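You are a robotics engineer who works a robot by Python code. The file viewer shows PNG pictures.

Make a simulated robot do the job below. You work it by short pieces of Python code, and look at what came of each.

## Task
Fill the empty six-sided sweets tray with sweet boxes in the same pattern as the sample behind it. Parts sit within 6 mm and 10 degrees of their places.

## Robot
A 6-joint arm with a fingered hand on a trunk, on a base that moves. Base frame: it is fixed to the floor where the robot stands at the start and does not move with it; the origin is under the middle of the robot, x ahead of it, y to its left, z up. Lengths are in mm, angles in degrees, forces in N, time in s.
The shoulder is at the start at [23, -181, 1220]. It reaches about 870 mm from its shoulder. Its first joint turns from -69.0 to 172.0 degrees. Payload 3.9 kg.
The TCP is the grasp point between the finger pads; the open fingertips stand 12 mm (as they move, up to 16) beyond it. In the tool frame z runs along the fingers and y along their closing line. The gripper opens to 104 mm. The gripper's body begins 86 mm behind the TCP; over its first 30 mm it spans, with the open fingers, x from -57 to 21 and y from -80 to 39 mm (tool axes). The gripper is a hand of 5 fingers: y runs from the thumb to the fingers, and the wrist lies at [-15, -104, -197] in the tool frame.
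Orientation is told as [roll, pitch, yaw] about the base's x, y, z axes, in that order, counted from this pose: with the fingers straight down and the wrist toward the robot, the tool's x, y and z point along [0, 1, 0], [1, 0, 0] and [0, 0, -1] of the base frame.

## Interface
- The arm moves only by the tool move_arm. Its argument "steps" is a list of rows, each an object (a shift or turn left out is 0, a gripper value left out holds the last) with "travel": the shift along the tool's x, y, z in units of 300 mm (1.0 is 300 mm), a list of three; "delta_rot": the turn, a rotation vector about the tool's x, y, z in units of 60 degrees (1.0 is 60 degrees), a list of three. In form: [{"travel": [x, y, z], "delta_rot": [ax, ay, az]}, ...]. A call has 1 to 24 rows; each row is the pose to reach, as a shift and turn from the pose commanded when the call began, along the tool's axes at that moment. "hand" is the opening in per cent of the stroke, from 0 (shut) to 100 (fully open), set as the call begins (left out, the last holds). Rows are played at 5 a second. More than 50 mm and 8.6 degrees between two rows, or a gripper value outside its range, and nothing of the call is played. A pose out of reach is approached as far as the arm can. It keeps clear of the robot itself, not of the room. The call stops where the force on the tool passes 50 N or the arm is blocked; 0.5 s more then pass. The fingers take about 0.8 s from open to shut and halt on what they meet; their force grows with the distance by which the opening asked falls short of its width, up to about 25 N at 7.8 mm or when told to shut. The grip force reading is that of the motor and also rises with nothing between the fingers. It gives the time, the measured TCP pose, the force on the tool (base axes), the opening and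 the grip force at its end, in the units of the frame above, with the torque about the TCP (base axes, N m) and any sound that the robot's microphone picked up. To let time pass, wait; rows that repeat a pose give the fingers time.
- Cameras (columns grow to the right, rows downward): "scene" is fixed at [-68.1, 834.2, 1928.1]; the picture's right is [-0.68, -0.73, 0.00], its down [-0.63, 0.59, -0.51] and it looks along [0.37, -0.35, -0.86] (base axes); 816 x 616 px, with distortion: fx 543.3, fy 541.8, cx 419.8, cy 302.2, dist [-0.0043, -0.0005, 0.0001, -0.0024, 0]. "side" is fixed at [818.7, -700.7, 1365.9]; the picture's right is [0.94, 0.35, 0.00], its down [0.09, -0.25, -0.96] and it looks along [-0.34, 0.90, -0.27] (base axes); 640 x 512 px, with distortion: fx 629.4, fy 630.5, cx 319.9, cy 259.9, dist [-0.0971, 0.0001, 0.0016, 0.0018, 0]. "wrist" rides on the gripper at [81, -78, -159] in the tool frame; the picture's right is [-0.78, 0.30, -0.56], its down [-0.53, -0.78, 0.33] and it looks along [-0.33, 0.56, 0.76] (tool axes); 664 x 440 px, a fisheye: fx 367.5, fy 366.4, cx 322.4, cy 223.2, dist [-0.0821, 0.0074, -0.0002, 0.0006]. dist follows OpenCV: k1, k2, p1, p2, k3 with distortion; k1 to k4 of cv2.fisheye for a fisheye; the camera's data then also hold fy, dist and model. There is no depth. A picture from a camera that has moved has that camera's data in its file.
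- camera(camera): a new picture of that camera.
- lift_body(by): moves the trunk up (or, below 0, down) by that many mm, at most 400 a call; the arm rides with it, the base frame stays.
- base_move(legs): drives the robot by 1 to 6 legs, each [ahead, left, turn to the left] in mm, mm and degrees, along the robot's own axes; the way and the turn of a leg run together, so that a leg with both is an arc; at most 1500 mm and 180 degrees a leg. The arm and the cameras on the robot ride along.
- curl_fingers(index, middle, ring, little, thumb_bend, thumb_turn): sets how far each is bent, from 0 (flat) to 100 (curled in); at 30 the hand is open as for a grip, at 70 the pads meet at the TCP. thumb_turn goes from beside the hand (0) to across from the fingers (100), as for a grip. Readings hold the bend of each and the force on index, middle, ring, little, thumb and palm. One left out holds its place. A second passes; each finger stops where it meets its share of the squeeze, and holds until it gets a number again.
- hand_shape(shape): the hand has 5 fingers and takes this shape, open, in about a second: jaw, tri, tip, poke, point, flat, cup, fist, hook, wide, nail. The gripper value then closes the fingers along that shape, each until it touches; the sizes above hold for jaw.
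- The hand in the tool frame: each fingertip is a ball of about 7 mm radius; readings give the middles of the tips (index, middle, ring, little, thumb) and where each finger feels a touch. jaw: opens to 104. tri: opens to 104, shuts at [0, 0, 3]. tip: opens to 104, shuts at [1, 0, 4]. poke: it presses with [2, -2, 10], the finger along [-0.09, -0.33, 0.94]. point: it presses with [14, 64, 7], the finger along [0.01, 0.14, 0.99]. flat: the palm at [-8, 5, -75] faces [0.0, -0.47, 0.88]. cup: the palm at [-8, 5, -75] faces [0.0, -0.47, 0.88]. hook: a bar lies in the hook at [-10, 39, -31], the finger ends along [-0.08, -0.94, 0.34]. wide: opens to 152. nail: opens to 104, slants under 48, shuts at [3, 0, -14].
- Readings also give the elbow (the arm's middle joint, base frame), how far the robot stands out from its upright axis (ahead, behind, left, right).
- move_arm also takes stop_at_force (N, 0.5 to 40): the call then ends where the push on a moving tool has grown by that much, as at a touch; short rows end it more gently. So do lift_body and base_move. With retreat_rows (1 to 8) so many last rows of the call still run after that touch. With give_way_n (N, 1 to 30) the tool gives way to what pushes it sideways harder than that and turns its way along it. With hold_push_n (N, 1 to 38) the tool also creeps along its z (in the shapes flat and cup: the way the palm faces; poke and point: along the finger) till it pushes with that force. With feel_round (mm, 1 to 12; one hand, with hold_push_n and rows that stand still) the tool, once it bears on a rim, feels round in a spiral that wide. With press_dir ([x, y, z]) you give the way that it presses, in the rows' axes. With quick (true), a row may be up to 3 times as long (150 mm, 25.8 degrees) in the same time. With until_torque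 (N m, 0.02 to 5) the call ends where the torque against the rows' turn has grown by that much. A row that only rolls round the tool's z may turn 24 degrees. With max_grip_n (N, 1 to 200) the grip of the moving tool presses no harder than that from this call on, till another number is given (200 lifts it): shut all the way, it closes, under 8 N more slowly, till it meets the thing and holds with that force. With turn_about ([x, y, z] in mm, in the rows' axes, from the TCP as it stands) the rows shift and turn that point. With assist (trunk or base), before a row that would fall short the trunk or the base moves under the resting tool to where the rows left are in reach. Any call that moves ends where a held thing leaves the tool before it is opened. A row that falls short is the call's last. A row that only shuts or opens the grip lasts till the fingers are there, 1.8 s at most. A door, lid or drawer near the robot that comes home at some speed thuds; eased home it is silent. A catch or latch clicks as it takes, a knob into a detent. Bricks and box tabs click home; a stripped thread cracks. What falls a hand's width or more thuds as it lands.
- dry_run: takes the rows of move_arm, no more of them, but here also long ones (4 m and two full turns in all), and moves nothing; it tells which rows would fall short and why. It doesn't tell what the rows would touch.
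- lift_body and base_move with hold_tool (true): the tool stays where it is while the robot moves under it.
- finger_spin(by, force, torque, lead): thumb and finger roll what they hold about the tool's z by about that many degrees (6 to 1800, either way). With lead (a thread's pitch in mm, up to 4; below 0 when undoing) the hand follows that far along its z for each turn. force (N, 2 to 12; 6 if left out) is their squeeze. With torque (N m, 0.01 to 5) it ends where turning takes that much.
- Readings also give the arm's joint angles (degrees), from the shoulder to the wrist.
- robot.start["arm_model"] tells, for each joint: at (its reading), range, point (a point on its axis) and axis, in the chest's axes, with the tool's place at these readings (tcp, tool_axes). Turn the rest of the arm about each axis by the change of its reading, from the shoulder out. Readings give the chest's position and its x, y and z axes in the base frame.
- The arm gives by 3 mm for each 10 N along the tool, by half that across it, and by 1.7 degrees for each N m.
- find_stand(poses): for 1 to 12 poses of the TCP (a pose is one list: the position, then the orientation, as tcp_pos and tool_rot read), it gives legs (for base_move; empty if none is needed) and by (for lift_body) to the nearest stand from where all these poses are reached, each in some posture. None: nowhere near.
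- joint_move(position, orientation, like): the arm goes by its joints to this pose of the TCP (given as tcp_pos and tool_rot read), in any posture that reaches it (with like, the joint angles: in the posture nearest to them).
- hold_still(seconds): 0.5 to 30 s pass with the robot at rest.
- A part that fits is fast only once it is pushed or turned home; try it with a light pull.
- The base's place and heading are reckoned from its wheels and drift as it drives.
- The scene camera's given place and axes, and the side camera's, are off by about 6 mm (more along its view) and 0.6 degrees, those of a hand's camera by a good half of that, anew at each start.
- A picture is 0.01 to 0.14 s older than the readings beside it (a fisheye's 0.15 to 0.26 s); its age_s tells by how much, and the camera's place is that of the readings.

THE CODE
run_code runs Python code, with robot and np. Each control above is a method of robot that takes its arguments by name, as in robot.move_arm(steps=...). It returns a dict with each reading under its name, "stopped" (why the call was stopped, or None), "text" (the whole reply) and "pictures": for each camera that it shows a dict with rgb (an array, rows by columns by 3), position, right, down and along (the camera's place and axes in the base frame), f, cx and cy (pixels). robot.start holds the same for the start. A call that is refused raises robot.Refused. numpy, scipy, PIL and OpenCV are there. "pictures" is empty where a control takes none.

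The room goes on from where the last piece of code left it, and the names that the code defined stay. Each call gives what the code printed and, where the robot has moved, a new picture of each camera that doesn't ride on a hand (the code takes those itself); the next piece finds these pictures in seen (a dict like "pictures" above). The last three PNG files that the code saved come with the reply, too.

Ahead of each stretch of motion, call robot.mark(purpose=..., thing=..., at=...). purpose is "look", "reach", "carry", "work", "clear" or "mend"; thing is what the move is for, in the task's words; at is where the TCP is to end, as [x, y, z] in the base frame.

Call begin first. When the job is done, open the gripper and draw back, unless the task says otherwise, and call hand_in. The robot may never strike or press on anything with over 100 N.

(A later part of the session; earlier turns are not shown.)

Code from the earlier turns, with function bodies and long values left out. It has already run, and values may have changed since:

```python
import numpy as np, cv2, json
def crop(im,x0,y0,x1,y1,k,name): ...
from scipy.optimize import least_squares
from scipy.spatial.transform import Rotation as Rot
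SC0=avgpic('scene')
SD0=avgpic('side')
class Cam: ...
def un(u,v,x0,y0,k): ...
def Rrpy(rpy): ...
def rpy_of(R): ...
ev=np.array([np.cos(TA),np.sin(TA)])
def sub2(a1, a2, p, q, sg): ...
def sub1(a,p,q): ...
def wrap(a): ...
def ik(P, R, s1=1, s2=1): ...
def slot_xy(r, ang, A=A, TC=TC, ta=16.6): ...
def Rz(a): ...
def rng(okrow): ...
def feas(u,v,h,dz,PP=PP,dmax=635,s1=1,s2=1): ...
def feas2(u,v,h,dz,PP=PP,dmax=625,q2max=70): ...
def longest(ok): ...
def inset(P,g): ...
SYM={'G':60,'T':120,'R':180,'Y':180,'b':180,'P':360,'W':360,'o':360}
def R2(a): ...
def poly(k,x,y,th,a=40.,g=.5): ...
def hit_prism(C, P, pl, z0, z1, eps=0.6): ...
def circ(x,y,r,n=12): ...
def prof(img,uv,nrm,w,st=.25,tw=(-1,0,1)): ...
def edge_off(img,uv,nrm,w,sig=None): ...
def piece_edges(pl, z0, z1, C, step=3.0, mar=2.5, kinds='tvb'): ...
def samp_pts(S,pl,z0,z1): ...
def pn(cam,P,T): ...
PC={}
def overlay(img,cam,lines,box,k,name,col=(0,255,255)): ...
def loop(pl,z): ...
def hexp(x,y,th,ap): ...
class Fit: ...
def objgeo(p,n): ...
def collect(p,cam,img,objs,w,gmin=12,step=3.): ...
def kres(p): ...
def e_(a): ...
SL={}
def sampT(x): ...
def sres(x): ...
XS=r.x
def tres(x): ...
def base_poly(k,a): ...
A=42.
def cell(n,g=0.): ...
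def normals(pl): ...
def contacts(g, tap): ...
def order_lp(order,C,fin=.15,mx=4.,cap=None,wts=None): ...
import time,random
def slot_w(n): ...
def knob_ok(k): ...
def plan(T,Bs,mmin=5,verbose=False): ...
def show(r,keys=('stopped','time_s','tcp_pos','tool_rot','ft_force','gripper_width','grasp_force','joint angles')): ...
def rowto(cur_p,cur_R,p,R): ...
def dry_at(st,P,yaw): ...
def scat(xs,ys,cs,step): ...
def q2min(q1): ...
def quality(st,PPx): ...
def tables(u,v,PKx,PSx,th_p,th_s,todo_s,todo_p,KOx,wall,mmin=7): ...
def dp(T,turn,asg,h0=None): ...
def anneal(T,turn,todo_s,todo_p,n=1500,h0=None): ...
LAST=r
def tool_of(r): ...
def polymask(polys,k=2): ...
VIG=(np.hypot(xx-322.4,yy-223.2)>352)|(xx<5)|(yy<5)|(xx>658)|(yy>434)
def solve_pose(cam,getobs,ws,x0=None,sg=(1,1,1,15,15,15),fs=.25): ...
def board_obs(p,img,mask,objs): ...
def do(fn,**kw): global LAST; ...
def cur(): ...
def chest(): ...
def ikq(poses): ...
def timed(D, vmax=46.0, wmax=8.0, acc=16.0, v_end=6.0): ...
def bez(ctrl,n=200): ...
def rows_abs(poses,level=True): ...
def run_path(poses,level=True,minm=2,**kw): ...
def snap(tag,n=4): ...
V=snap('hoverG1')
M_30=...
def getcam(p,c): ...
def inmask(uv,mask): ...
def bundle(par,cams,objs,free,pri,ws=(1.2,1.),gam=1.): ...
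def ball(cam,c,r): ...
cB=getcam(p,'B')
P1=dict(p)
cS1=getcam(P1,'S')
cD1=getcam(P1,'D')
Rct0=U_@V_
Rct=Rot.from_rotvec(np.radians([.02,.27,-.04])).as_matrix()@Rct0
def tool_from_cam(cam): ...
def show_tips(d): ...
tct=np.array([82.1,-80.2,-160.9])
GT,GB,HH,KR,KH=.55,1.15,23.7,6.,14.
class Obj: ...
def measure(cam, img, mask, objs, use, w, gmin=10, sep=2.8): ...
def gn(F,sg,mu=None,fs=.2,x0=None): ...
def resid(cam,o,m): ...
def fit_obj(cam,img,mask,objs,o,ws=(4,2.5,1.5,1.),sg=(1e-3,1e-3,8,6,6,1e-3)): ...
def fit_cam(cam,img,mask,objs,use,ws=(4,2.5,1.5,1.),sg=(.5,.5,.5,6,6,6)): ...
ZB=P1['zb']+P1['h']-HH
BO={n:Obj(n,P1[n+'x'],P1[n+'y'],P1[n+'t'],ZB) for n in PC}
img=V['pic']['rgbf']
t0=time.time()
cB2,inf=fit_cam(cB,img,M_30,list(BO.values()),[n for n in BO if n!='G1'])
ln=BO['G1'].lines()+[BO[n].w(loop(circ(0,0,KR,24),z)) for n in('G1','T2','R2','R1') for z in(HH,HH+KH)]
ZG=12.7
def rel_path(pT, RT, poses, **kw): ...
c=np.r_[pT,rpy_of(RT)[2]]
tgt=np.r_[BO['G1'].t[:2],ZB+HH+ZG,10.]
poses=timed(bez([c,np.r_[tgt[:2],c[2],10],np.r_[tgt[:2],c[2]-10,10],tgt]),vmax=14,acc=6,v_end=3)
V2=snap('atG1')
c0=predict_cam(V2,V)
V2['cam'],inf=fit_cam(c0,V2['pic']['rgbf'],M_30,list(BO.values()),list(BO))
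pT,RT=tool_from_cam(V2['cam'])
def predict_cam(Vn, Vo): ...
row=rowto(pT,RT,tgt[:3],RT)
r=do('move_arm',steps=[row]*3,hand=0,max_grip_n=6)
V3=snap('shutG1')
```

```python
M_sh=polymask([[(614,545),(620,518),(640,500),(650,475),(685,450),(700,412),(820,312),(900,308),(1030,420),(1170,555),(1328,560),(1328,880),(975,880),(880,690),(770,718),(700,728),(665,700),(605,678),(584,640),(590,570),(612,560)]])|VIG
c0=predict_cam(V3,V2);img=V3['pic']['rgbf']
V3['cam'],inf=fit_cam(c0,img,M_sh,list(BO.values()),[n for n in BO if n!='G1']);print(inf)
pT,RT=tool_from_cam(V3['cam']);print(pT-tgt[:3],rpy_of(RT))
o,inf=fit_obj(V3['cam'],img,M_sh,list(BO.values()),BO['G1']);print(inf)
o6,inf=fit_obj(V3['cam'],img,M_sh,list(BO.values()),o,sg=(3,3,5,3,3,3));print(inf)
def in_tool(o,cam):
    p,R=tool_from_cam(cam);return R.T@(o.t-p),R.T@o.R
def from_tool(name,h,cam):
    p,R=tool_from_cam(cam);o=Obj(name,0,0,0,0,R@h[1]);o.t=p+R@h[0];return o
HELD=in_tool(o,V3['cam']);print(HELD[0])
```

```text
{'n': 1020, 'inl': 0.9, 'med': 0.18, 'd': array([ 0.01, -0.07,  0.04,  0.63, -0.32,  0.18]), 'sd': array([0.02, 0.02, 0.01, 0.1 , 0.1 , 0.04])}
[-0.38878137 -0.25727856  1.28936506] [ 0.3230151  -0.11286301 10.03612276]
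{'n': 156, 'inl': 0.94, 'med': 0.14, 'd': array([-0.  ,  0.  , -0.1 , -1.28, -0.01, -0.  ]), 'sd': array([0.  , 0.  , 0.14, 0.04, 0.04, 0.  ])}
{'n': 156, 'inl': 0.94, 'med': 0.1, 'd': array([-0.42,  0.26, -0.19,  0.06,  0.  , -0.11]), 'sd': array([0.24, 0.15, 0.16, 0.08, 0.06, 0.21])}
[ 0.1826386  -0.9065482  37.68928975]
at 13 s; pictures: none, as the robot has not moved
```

```python
# hand as spheres in the tool frame (x,y,z,r)
HSP=np.array([[0,14,3,8],[0,-14,3,8],[3,30,-18,11],[5,42,-45,13],[-12,32,-35,13],[-30,28,-40,13],[-45,22,-50,12],[0,-28,-25,11],[0,-40,-65,18],[-15,15,-85,40],[-15,-35,-120,45],[-15,-70,-155,45],[81,-78,-159,35],[-15,-104,-197,62]],float)
Rs=sampT(XS);ts=XS[:3]+[0,0,-1]
def d_sample(P):
    q=(P-ts)@Rs;h=np.max([np.abs(q[...,:2]@e_(a)) for a in(30,90,150)],0)-116;up=q[...,2]-7
    return np.where((h>0)&(up>0),np.hypot(h,up),np.maximum(h,up))
def clear(poses,kind=None):
    # poses in the map frame; least distance to the sample and the wall
    H=HSP if kind is None else np.vstack([HSP,[0,0,22,{'G':45,'T':28,'R':39,'Y':39,'P':48,'W':48}[kind]]])
    ps=np.radians(poses[:,3])[:,None];X=poses[:,0:1]-np.sin(ps)*H[:,0]+np.cos(ps)*H[:,1];Y=poses[:,1:2]+np.cos(ps)*H[:,0]+np.sin(ps)*H[:,1];Z=poses[:,2:3]-H[:,2]
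    P=np.stack([X,Y,Z],-1);return np.minimum((d_sample(P)-H[:,3]).min(1),(835-(X*ev[0]+Y*ev[1])-H[:,3]).min(1))
def rounded(W,rad,n=60):
    # polyline of 4-D poses with rounded corners
    W=[np.array(w,float) for w in W];out=[W[0][None]];ln=lambda a,b:max(np.linalg.norm((a-b)[:3]),abs(a[3]-b[3])*3,1e-6);last=W[0]
    for i in range(1,len(W)-1):
        r=rad[i-1] if np.ndim(rad[i-1]) else (rad[i-1],)*2
        a=W[i]+(last-W[i])*min(1,r[0]/ln(last,W[i]));b=W[i]+(W[i+1]-W[i])*min(1 if i==len(W)-2 else .5,r[1]/ln(W[i+1],W[i]))
        out+=[np.linspace(last,a,n)[1:],bez([a,W[i],b],n)[1:]];last=b
    out.append(np.linspace(last,W[-1],n)[1:]);return np.concatenate(out)
OM=dict(th=0.,t=np.zeros(3))   # map = Rz(th) odom + t
def set_OM(Vw):
    pm,Rm=tool_from_cam(Vw['cam']);po,Ro=tool_of(Vw['read']);Q=Rm@Ro.T;OM['th']=np.degrees(np.arctan2(Q[1,0],Q[0,0]));OM['t']=pm-Rz(OM['th'])@po
def o2m(p): p=np.array(p,float);return np.concatenate([p[...,:3]@Rz(OM['th']).T+OM['t'],p[...,3:]+OM['th']],-1)
def m2o(p): p=np.array(p,float);return np.concatenate([(p[...,:3]-OM['t'])@Rz(OM['th']),p[...,3:]-OM['th']],-1)
def cam_guess(Vw):
    po,Ro=tool_of(Vw['read']);R=Rz(OM['th'])@Ro;return Cam(Vw['pic'],Rct@R.T,Rz(OM['th'])@po+OM['t']+R@tct)
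def turned(p,dh):
    b=np.r_[LAST['robot x, y, heading'][:2],0];p=np.array(p,float);return np.concatenate([(p[...,:3]-b)@Rz(dh).T+b,p[...,3:]+dh],-1)
set_OM(V3);print(OM)
LOG=[]
_do=do
def do(fn,**kw):
    global LAST
    b={k:v for k,v in LAST.items() if k not in('pictures','text')};r=getattr(robot,fn)(**kw);LAST=r
    LOG.append(dict(fn=fn,kw=kw,before=b,after={k:v for k,v in r.items() if k not in('pictures',)}));return r
ZT=1015.
def plan_turn(c,goal,dh,kind):
    # intermediate pose (odometry, before the turn) for: lift -> base turn -> approach
    def build(x):
        W1=np.r_[x[0],x[1],ZT,x[2]];W2=turned(W1,dh)
        D1=rounded([c,np.r_[c[:2],ZT,c[3]],W1],[(38,60)],20);D2=rounded([W2,np.r_[goal[:2],ZT,goal[3]],goal],[(70,18)],20)
        arc=np.array([turned(W1,a) for a in np.linspace(0,dh,10)]);return D1,arc,D2
    def cost(x):
        D1,arc,D2=build(x);m=min(ikq(D1[::4])[1].min(),ikq(turned(D2[::4],-dh))[1].min());cl=np.r_[clear(o2m(arc),kind),clear(o2m(D2[:25]),kind),clear(o2m(D1[35:]),kind)].min()
        L=lambda D:np.maximum(np.linalg.norm(np.diff(D[:,:3],axis=0),axis=1),np.abs(np.diff(D[:,3]))*4).sum()
        return np.hypot(L(D1),L(D2))*.3+L(D1)+L(arc)+L(D2)+30*max(0,9-m)+15*max(0,30-cl)
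    from scipy.optimize import minimize
    g=turned(goal,-dh);x0=.5*(c+g)[[0,1,3]];r=minimize(cost,x0,method='Nelder-Mead',options=dict(initial_simplex=np.vstack([x0,x0+np.diag([-60,-40,15])]),maxfev=150))
    return build(r.x)
xy,th=slot_w('G120');dth=wrap((th-o.th)*6)/6+60;goal=m2o(np.r_[xy+[-5,-3],985,rpy_of(RT)[2]+dth]);print(goal)
dh=68-LAST['robot x, y, heading'][2];D1,arc,D2=plan_turn(cur(),goal,dh,'G');print(D1[-1],arc[-1],clear(o2m(arc),'G').round(),clear(o2m(D2[::5]),'G').round(),ikq(turned(D2[::5],-dh))[1].round())
print(timed(D1).round())
```

```text
{'th': np.float64(0.03599646975353545), 't': array([ 3.9545343 ,  1.82817064, -2.80622287])}
[309.40800637 819.61009261 987.80622287  79.91637326]
[ 485.95902851  321.12945358 1015.           27.29667506] [ 367.26618008  642.25745309 1015.           59.99667506] [216. 208. 195. 161. 130. 103.  76.  50.  30.  30.] [30. 31. 31. 32. 32. 33. 34. 40. 40. 39. 39. 39.] [22. 23. 24. 24. 22. 19. 18. 18. 18. 18. 18. 18.]
[[ 617.   96.  970.   10.]
 [ 614.  101.  996.   10.]
 [ 597.  130. 1014.   13.]
 [ 576.  166. 1015.   15.]
 [ 555.  202. 1015.   18.]
 [ 534.  238. 1015.   21.]
 [ 515.  271. 1015.   23.]
 [ 501.  296. 1015.   25.]
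 [ 491.  312. 1015.   27.]
 [ 486.  321. 1015.   27.]]
at 13 s; pictures: none, as the robot has not moved
```

```python
robot.mark(purpose='carry',thing='green six-sided sweet box',at=[309,820,950])
r=run_path(timed(D1,acc=12),max_grip_n=10);show(r);print(r['finger forces'])
V4=snap('lifted',2)
o4,inf=fit_obj(cam_guess(V4),V4['pic']['rgbf'],M_sh,[],from_tool('G1',HELD,cam_guess(V4)),sg=(4,4,5,3,3,3));print(inf)
if r['stopped'] is None and inf['inl']>.5:
    r=do('base_move',legs=[[0,0,float(dh)]]);show(r);print(r['robot x, y, heading'])
    V5=snap('turned');crop(V5['pic']['rgb'],0,0,664,440,2,'a.png')
```

```text
{'stopped': None, 'time_s': 15.8, 'tcp_pos': [486.5, 320.0, 1015.4], 'tool_rot': [-0.1, 0.3, 27.4], 'ft_force': [0.5, -0.1, -1.1], 'gripper_width': 7.6, 'grasp_force': 10.1, 'joint angles': [20.9, 15.0, 0.0, 104.2, 9.6, -88.4, 9.9]}
[9.2, 0.0, 0.1, 0.0, 9.3, 0.0]
{'n': 147, 'inl': 0.74, 'med': 0.2, 'd': array([-1.44,  3.27, -0.32, -0.73, -1.07, -0.55]), 'sd': array([0.26, 0.16, 0.18, 0.09, 0.06, 0.22])}
{'stopped': None, 'time_s': 17.9, 'tcp_pos': [367.5, 644.4, 1014.0], 'tool_rot': [-0.2, 0.3, 60.1], 'ft_force': [0.3, 0.5, -1.2], 'gripper_width': 7.6, 'grasp_force': 9.9, 'joint angles': [20.9, 15.1, 0.0, 104.2, 9.7, -88.4, 9.9]}
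[-123.4, 281.0, 67.9]
at 18 s; pictures: scene, side, a.png
```

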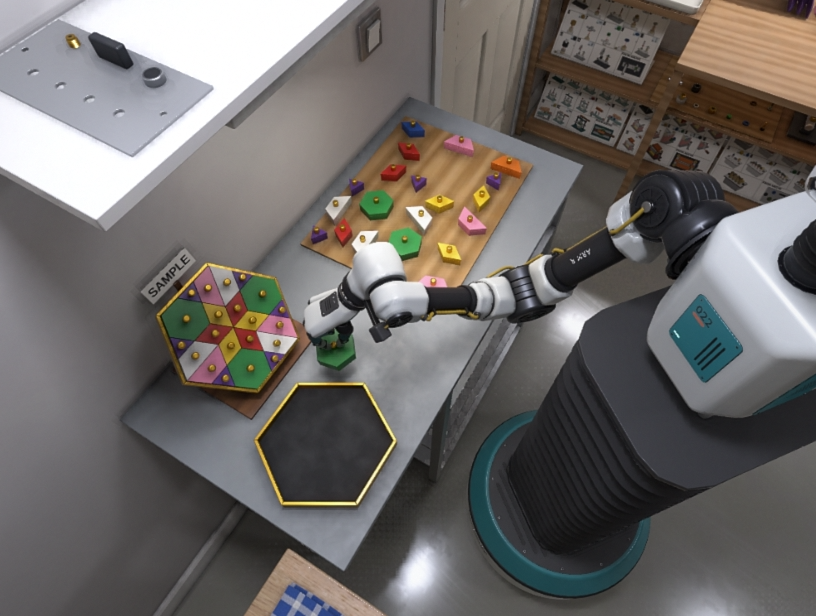

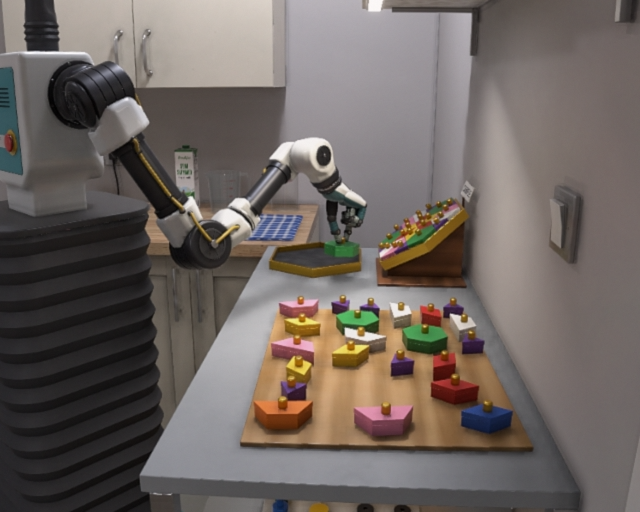

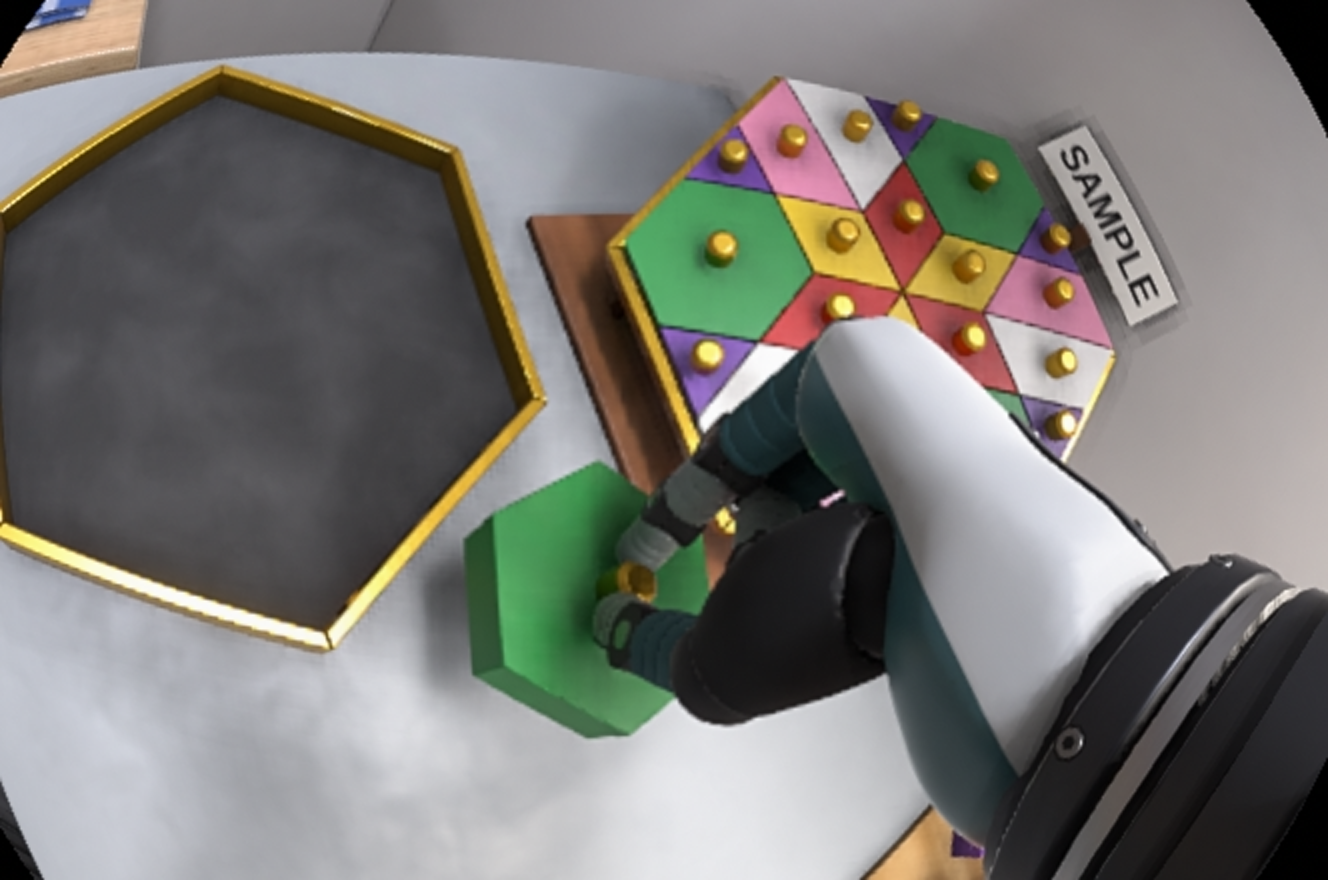

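```python
im=V5['pic']['rgb'];crop(im,0,20,290,340,4,'a.png');crop(im,295,30,480,230,6,'b.png');crop(im,200,150,320,290,9,'c.png')
```

```text
at 18 s; pictures: a.png, b.png, c.png
```

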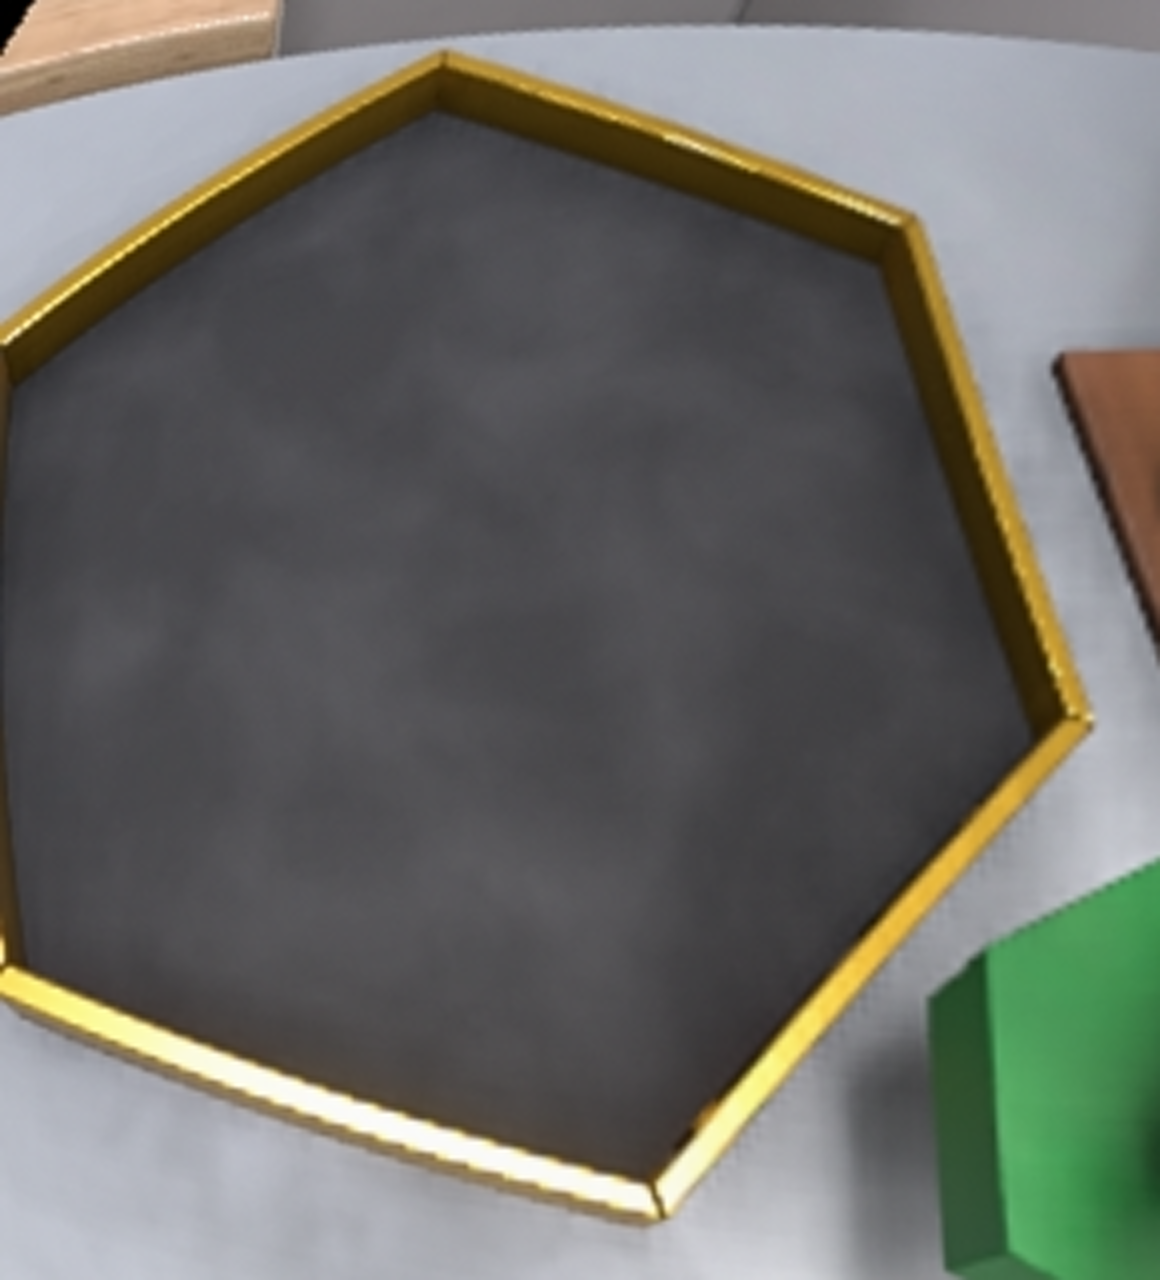

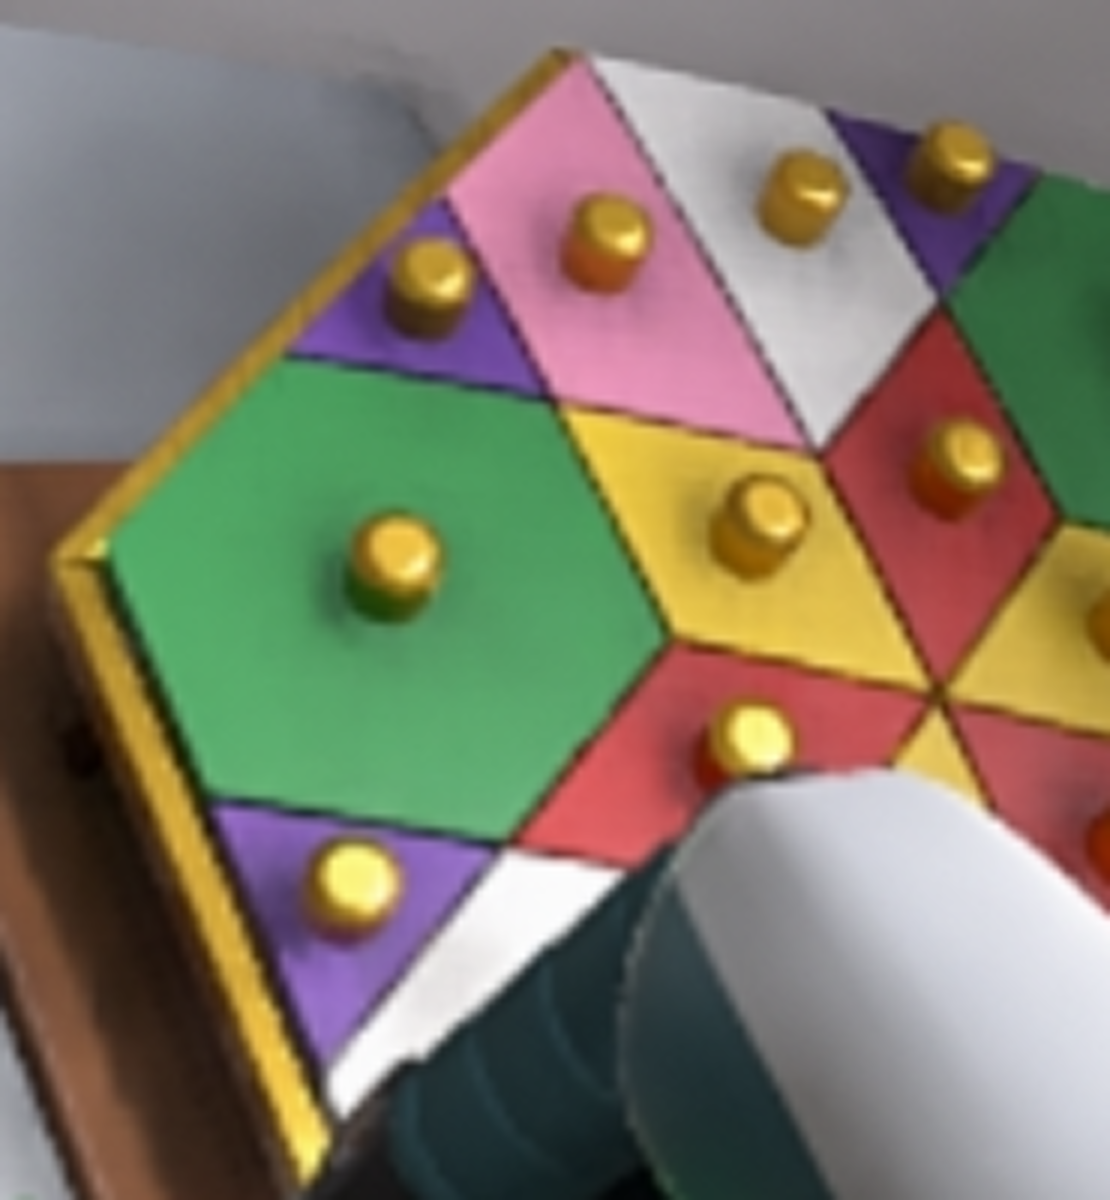

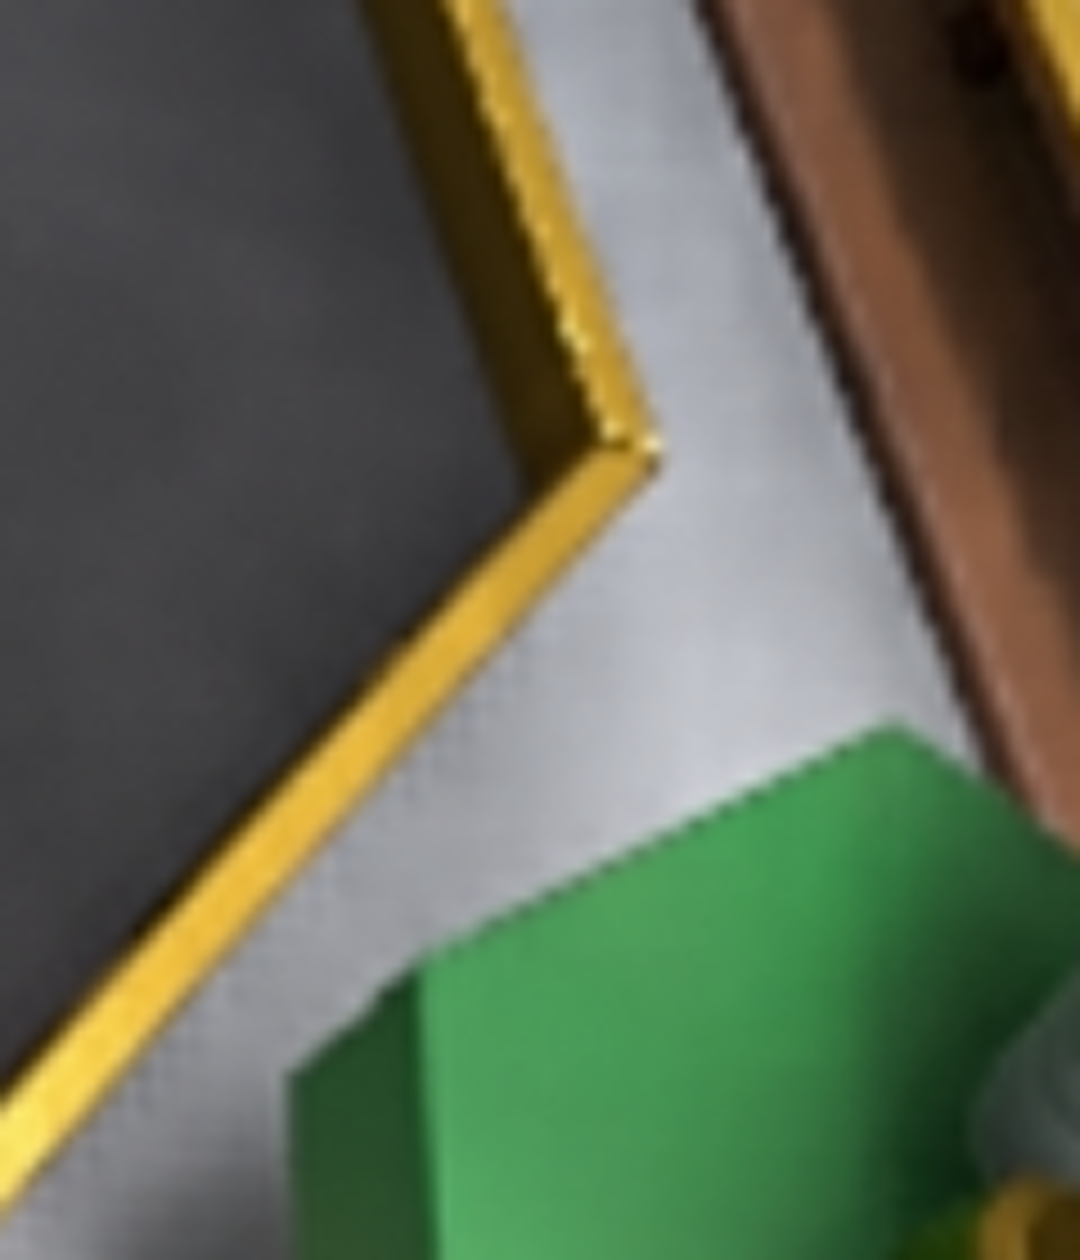

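```python
class Tray(Obj):
    # origin: middle of the floor; ap inner apothem, tw rim width, hr rim height over the floor, hb floor over the table
    def __init__(s,x,y,th,z,ap,tw,hr,hb):
        s.name='#';s.k='#';s.t=np.array([x,y,z],float);s.R=Rz(th);s.ap=ap;s.tw=tw;s.hr=hr;s.hb=hb
    def hides(s,C,P,own=False):
        c=s.l(C);q=s.l(P);I=hexp(0,0,0,s.ap+.05);O=hexp(0,0,0,s.ap+s.tw-.05);h=np.zeros(len(P),bool)
        for i in range(6): h|=hit_prism(c,q,np.array([I[i],O[i],O[(i+1)%6],I[(i+1)%6]]),-s.hb,s.hr-.05,.5)
        return h
    def geo(s): return ((s.ap,s.hr),(s.ap+s.tw,s.hr),(s.ap,0.),(s.ap+s.tw,-s.hb))
    def samples(s,C,step=2.5):
        c=s.l(C);out=[]
        for ty,(ap,z) in enumerate(s.geo()):
            pl=hexp(0,0,0,ap);N=normals(pl)
            for i in range(6):
                a,b=pl[i],pl[(i+1)%6];L=np.linalg.norm(b-a);fr=(c[:2]-a)@N[i]/(c[2]-z)*(1 if ty%2 else -1)
                if ty>=2 and fr<.15: continue
                if ty<2 and .0<fr<.1: continue
                for f in np.linspace(5/L,1-5/L,int(L/step)): out.append(np.r_[a+(b-a)*f,z,(b-a)/L,0,ty,i,fr,f])
        return np.array(out)
    def pts(s,S):
        g=np.array(s.geo())[S[:,6].astype(int)];H=hexp(0,0,0,1.);i=S[:,7].astype(int)
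        return s.w(np.c_[(H[i]+(H[(i+1)%6]-H[i])*S[:,9:10])*g[:,:1],g[:,1]])
    def lines(s): return [s.w(loop(hexp(0,0,0,a),z)) for a,z in s.geo()]
    def vec(s): return np.r_[s.t[:2],s.th,s.t[2],s.ap,s.tw,s.hr,s.hb]
r=least_squares(tres,[260,763,-73,110,935]);print(r.x)
TRAY=Tray(r.x[0],r.x[1],r.x[2],r.x[4]-17,r.x[3]-2.5,5,17,6)
c0=cam_guess(V5)
cor={0:(657,1197),1:(1080,718),2:(905,222),3:(443,58),4:(2,338),5:(2,975)}
H=TRAY.w(np.c_[hexp(0,0,0,TRAY.ap+2.5),np.full(6,17.)])
r=least_squares(lambda x:np.r_[(c0.adj(x).proj(H)-[un(*cor[i],0,20,4) for i in range(6)]).ravel(),x[:3]/.5,x[3:]/8],np.zeros(6));print(r.x.round(2),r.fun[:12].round(1))
c5=c0.adj(r.x);Gh=from_tool('G1',in_tool(o4,cam_guess(V4)),c5)
def fit_tray(views,tray,ws,sgt,others=()):
    # views: list of (cam,img,mask,objs,sg); fits the cameras and the tray together
    nv=len(views);x=np.zeros(8+6*nv);v0=tray.vec();sg=np.r_[sgt,np.ravel([v[4] for v in views])]
    for w in ws:
        tr=Tray(*(v0+x[:8]));Ms=[measure(v[0].adj(x[8+6*i:14+6*i]),v[1],v[2],[tr]+v[3],['#']+[o.name for o in v[3] if o.name in others],w if v[2] is not None else min(w,1.2),gmin=8) for i,v in enumerate(views)]
        def F(x):
            tr=Tray(*(v0+x[:8]));out=[]
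            for i,(v,M) in enumerate(zip(views,Ms)):
                cam=v[0].adj(x[8+6*i:14+6*i])
                for n,m in M.items():
                    P=tr.pts(m['S']) if n=='#' else [o for o in v[3] if o.name==n][0].w(m['S'][:,:3])
                    out.append(((cam.proj(P)-m['uv'])*m['nr']).sum(1)*(1 if v[2] is not None else .5))
            return np.concatenate(out)
        x,r,sd=gn(F,sg,fs=max(.25,w/5),x0=x)
    return Tray(*(v0+x[:8])),[v[0].adj(x[8+6*i:14+6*i]) for i,v in enumerate(views)],x,r,sd,Ms
tr,cs,x,r,sd,Ms=fit_tray([(c5,V5['pic']['rgbf'],M_sh,[Gh],[.5,.5,.5,5,5,5]),(cS1,SC0['rgbf'],None,[],[1e-3]*6),(cD1,SD0['rgbf'],None,[],[.05,.05,.05,.5,.5,.5])],TRAY,(3,2,1.5,1.2,1),[3,3,1,3,2,1,4,4])
print(tr.vec().round(2),sd[:8].round(2),np.median(abs(r)));V5['cam']=cs[0];print(tool_from_cam(cs[0])[0]-tool_from_cam(c0)[0],rpy_of(tool_from_cam(cs[0])[1]),V5['read']['tool_rot'])
m=Ms[0]['#'];rr=((cs[0].proj(tr.pts(m['S']))-m['uv'])*m['nr']).sum(1)
for ty in range(4): print(ty,[(i,round(float(np.median(rr[k])),2),int(k.sum())) for i in range(6) for k in[(m['S'][:,6]==ty)&(m['S'][:,7]==i)] if k.sum()>3])
overlay(V5['pic']['rgb'],cs[0],tr.lines(),(0,20,290,340),4,'a.png',(0,255,255));overlay(SC0['rgb'],cs[1],tr.lines(),(240,365,410,525),6,'b.png');overlay(SD0['rgb'],cs[2],tr.lines(),(260,230,370,285),10,'c.png');
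```

```text
[260.60482282 762.12870127 -73.02482638 112.3680974  930.08003134]
[ 0.07 -0.13  0.13 -1.05  0.42 -2.44] [ 0.3 -0.2 -0.4 -0.   1.2  0.3  0.4 -0.  -1.7  1.3 -0.1 -1.1]
[260.13 762.48 -73.09 916.92 109.79   5.18  16.2    7.23] [0.34 0.14 0.12 1.01 0.13 0.06 0.11 0.37] 0.07828901310245041
[-1.31835126  0.13705611  2.6865948 ] [-0.19173258  0.54905239 60.12867239] [-0.2, 0.3, 60.1]
0 [(1, -0.04, 50), (2, -0.47, 50), (3, -0.18, 49), (5, 0.29, 50)]
1 [(0, -0.07, 53), (1, 0.21, 53), (2, 0.12, 53), (3, 0.28, 50), (5, -0.22, 51)]
2 [(1, -0.1, 50), (2, 0.05, 50), (3, -0.06, 50), (4, -0.39, 4)]
3 []
at 18 s; pictures: a.png, b.png, c.png
```

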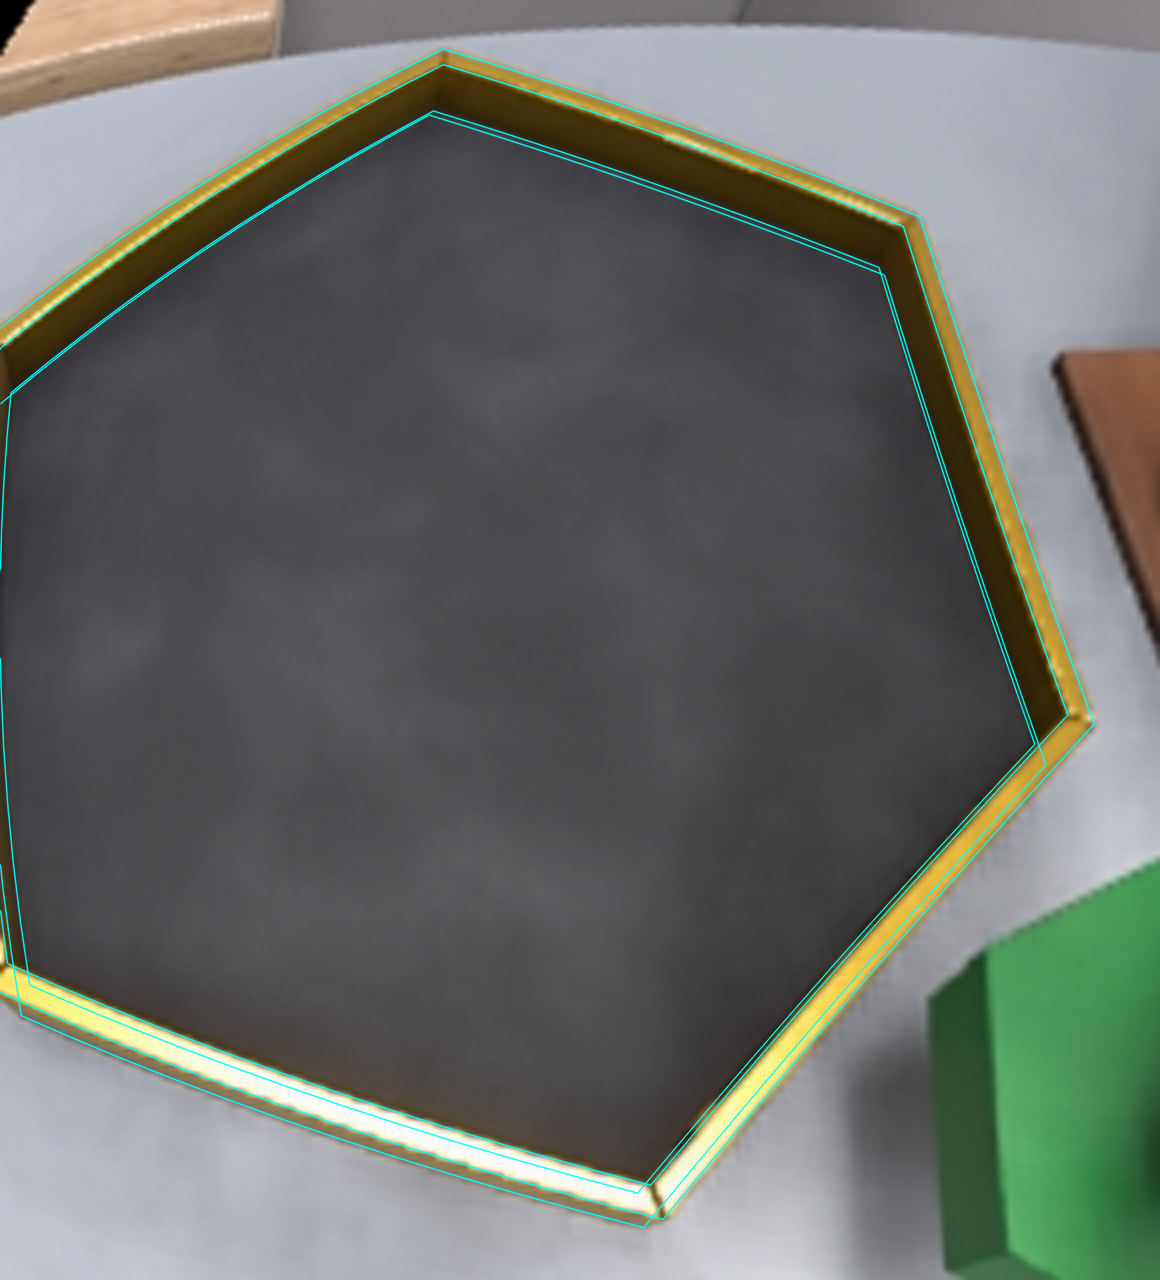

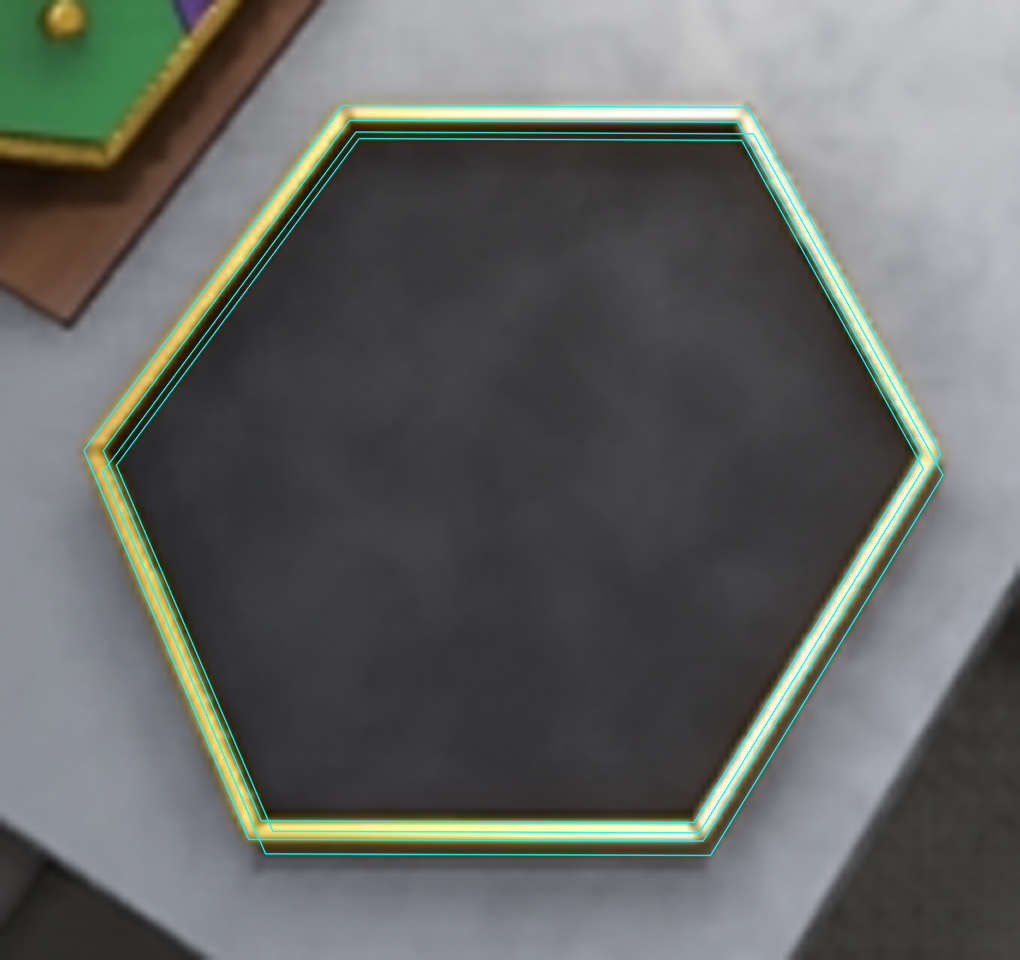

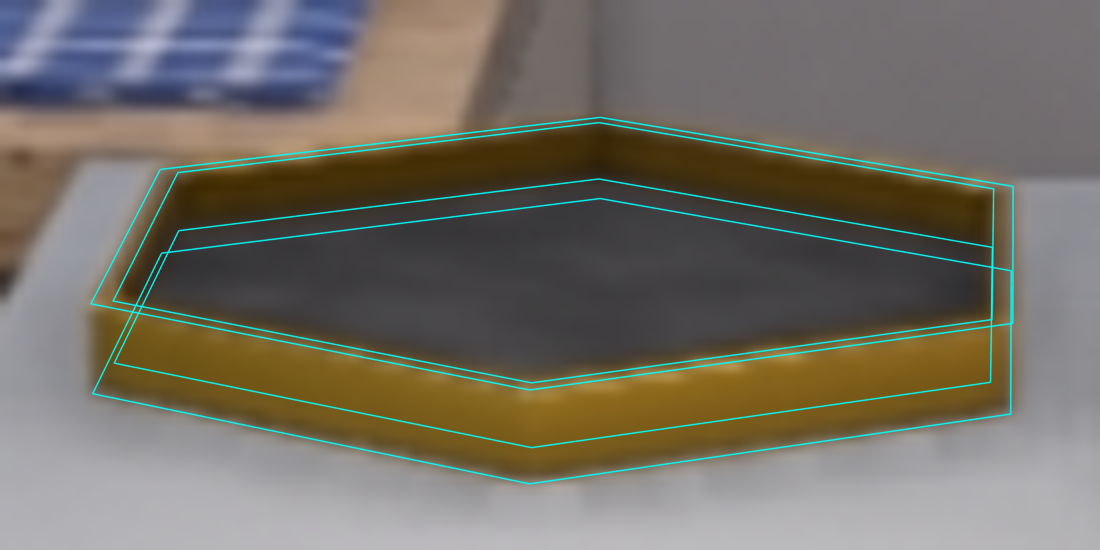

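```python
TRAY=tr;set_OM(V5);print(OM)
def fit_held(Vw,name,h,objs=(),sg=(3,3,4,2,2,1.),ws=(3,2,1.2,1.)):
    o,inf=fit_obj(Vw['cam'],Vw['pic']['rgbf'],M_sh,list(objs),from_tool(name,h,Vw['cam']),sg=sg,ws=ws);return o,in_tool(o,Vw['cam']),inf
o5,HELD,inf=fit_held(V5,'G1',in_tool(o4,cam_guess(V4)),[TRAY]);print(inf,HELD[0],np.degrees(Rot.from_matrix(o5.R).as_euler('xyz')))
def slot_pose(n,d=(0,0,0)):
    xy=TRAY.t[:2]+R2(TRAY.th)@(SL[n][0]*A+np.array(d[:2]));return xy,SL[n][1]+TRAY.th+d[2]
def tool_for(h,xy,th,z,near_yaw,kind):
    best=None
    for k in range(0,360,SYM[kind]):
        R=Rz(th+k)@h[1].T;y=rpy_of(R)[2];y=near_yaw+wrap(y-near_yaw)
        if best is None or abs(y-near_yaw)<abs(best[2]-near_yaw): best=(np.r_[xy,z]-R@h[0],R,y)
    return best
def yaw_of(R,near=50.): return near+wrap(rpy_of(R)[2]-near)
def go(p0,R0,poses,R1=None,y0=None,**kw):
    # map-frame rows from the tool pose (p0,R0); the tilt blends to that of R1
    y0=yaw_of(R0) if y0 is None else y0;E0=Rot.from_matrix(Rrpy([0,0,y0]).T@R0).as_rotvec();E1=np.zeros(3) if R1 is None else Rot.from_matrix(Rrpy([0,0,poses[-1][3]]).T@R1).as_rotvec()
    ds=np.linalg.norm(np.diff(np.vstack([p0,poses[:,:3]]),axis=0),axis=1)+1e-6;f=np.minimum(1,np.cumsum(ds)/ds.sum()/kw.pop('blend',1.))
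    q,m=ikq(m2o(poses));assert m.min()>2,('margin',m.round())
    rows=[rowto(p0,R0,q[:3],Rrpy([0,0,q[3]])@Rot.from_rotvec(E0+(E1-E0)*a).as_matrix()) for q,a in zip(poses,f)]
    return do('move_arm',steps=rows,**kw)
pT,RT=tool_from_cam(V5['cam'])
xy,th=slot_pose('G120',list(-3*e_(120))+[0]);p1,R1,y1=tool_for(HELD,xy,th,TRAY.t[2]+22,80,'G');print(p1,rpy_of(R1))
c=np.r_[pT,yaw_of(RT)];g=np.r_[p1,y1];D=rounded([c,np.r_[g[:2],1005,y1],g],[(70,25)]);poses=timed(D,acc=12,v_end=4);print(poses.round(),clear(poses,'G').round())
robot.mark(purpose='carry',thing='green six-sided sweet box',at=[float(v) for v in m2o(p1-[0,0,22]).round()])
r=go(pT,RT,poses,R1);show(r)
V6=snap('hover G120')
def fit_cam(cam,img,mask,objs,use,ws=(4,2.5,1.5,1.),sg=(.5,.5,.5,6,6,6)):
    x=np.zeros(6);D={o.name:o for o in objs}
    for w in ws:
        M=measure(cam.adj(x),img,mask,objs,use,w,gmin=8);P=np.concatenate([D[n].w(M[n]['S'][:,:3]) for n in M]);uv=np.concatenate([M[n]['uv'] for n in M]);nr=np.concatenate([M[n]['nr'] for n in M])
        x,r,sd=gn(lambda x:((cam.adj(x).proj(P)-uv)*nr).sum(1),sg,fs=max(.2,w/5),x0=x)
    return cam.adj(x),dict(n=len(r),inl=round(float((abs(r)<.5).sum()/sum(m['n0'] for m in M.values())),2),med=round(float(np.median(abs(r))),2),d=x.round(2),sd=sd.round(2))
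c0=cam_guess(V6);V6['cam'],inf=fit_cam(c0,V6['pic']['rgbf'],M_sh,[TRAY,from_tool('G1',HELD,c0)],['#'],sg=(.3,.3,.3,2,2,2));print(inf)
pT,RT=tool_from_cam(V6['cam']);print('err',pT-p1,rpy_of(RT)-rpy_of(R1),'reading err',tool_from_cam(c0)[0]-p1)
o6,H6,inf=fit_held(V6,'G1',HELD,[TRAY]);print(inf)
def slot_err(o,n):
    q=TRAY.l(o.t);return np.r_[q[:2]-SL[n][0]*A,wrap((o.th-TRAY.th-SL[n][1])*360/SYM[o.k])*SYM[o.k]/360,q[2],np.degrees((TRAY.R.T@o.R)[:2,2])].round(2)
print(slot_err(o6,'G120'))
overlay(V6['pic']['rgb'],V6['cam'],TRAY.lines()[:3]+o6.lines(),(0,100,420,440),3,'a.png',(0,255,255));
```

```text
{'th': np.float64(0.028368440308974997), 't': array([ 2.55036388,  2.01410538, -0.11962807])}
{'n': 155, 'inl': 0.9, 'med': 0.16, 'd': array([-0.55, -0.18, -0.09, -1.24, -0.54,  3.14]), 'sd': array([0.22, 0.2 , 0.16, 0.09, 0.05, 0.21])} [-0.43367552 -3.63368603 37.7408425 ] [ 1.4558777   4.43420279 86.92030727]
[315.53650318 822.5846574  976.82307211] [ 0.50665538 -4.06510823 80.14857619]
[[ 366.  660. 1013.   62.]
 [ 358.  684. 1012.   64.]
 [ 347.  720. 1010.   68.]
 [ 335.  759. 1008.   73.]
 [ 326.  790. 1004.   76.]
 [ 319.  812.  997.   79.]
 [ 316.  822.  985.   80.]
 [ 316.  823.  977.   80.]] [31. 30. 30. 30. 29. 31. 36. 36.]
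{'stopped': None, 'time_s': 19.9, 'tcp_pos': [313.8, 822.6, 979.3], 'tool_rot': [0.6, -4.1, 80.3], 'ft_force': [0.3, -0.3, 0.0], 'gripper_width': 6.6, 'grasp_force': 9.9, 'joint angles': [41.8, -0.1, 0.0, 65.1, 9.2, -66.7, -12.8]}
{'n': 358, 'inl': 0.86, 'med': 0.22, 'd': array([ 0.19,  0.15, -0.15,  1.41, -0.38, -2.21]), 'sd': array([0.07, 0.19, 0.06, 0.78, 0.35, 0.38])}
err [0.20483524 0.81158395 4.41076989] [0.24678474 0.13992251 0.00969141] reading err [0.40653433 2.18471664 2.35729982]
{'n': 145, 'inl': 0.9, 'med': 0.16, 'd': array([ 0.25,  0.25, -4.4 , -0.39, -0.04,  0.01]), 'sd': array([0.18, 0.23, 0.17, 0.09, 0.08, 0.23])}
[ 0.58 -2.8  -4.38 26.42  0.32  0.44]
at 20 s; pictures: scene, side, a.png
```

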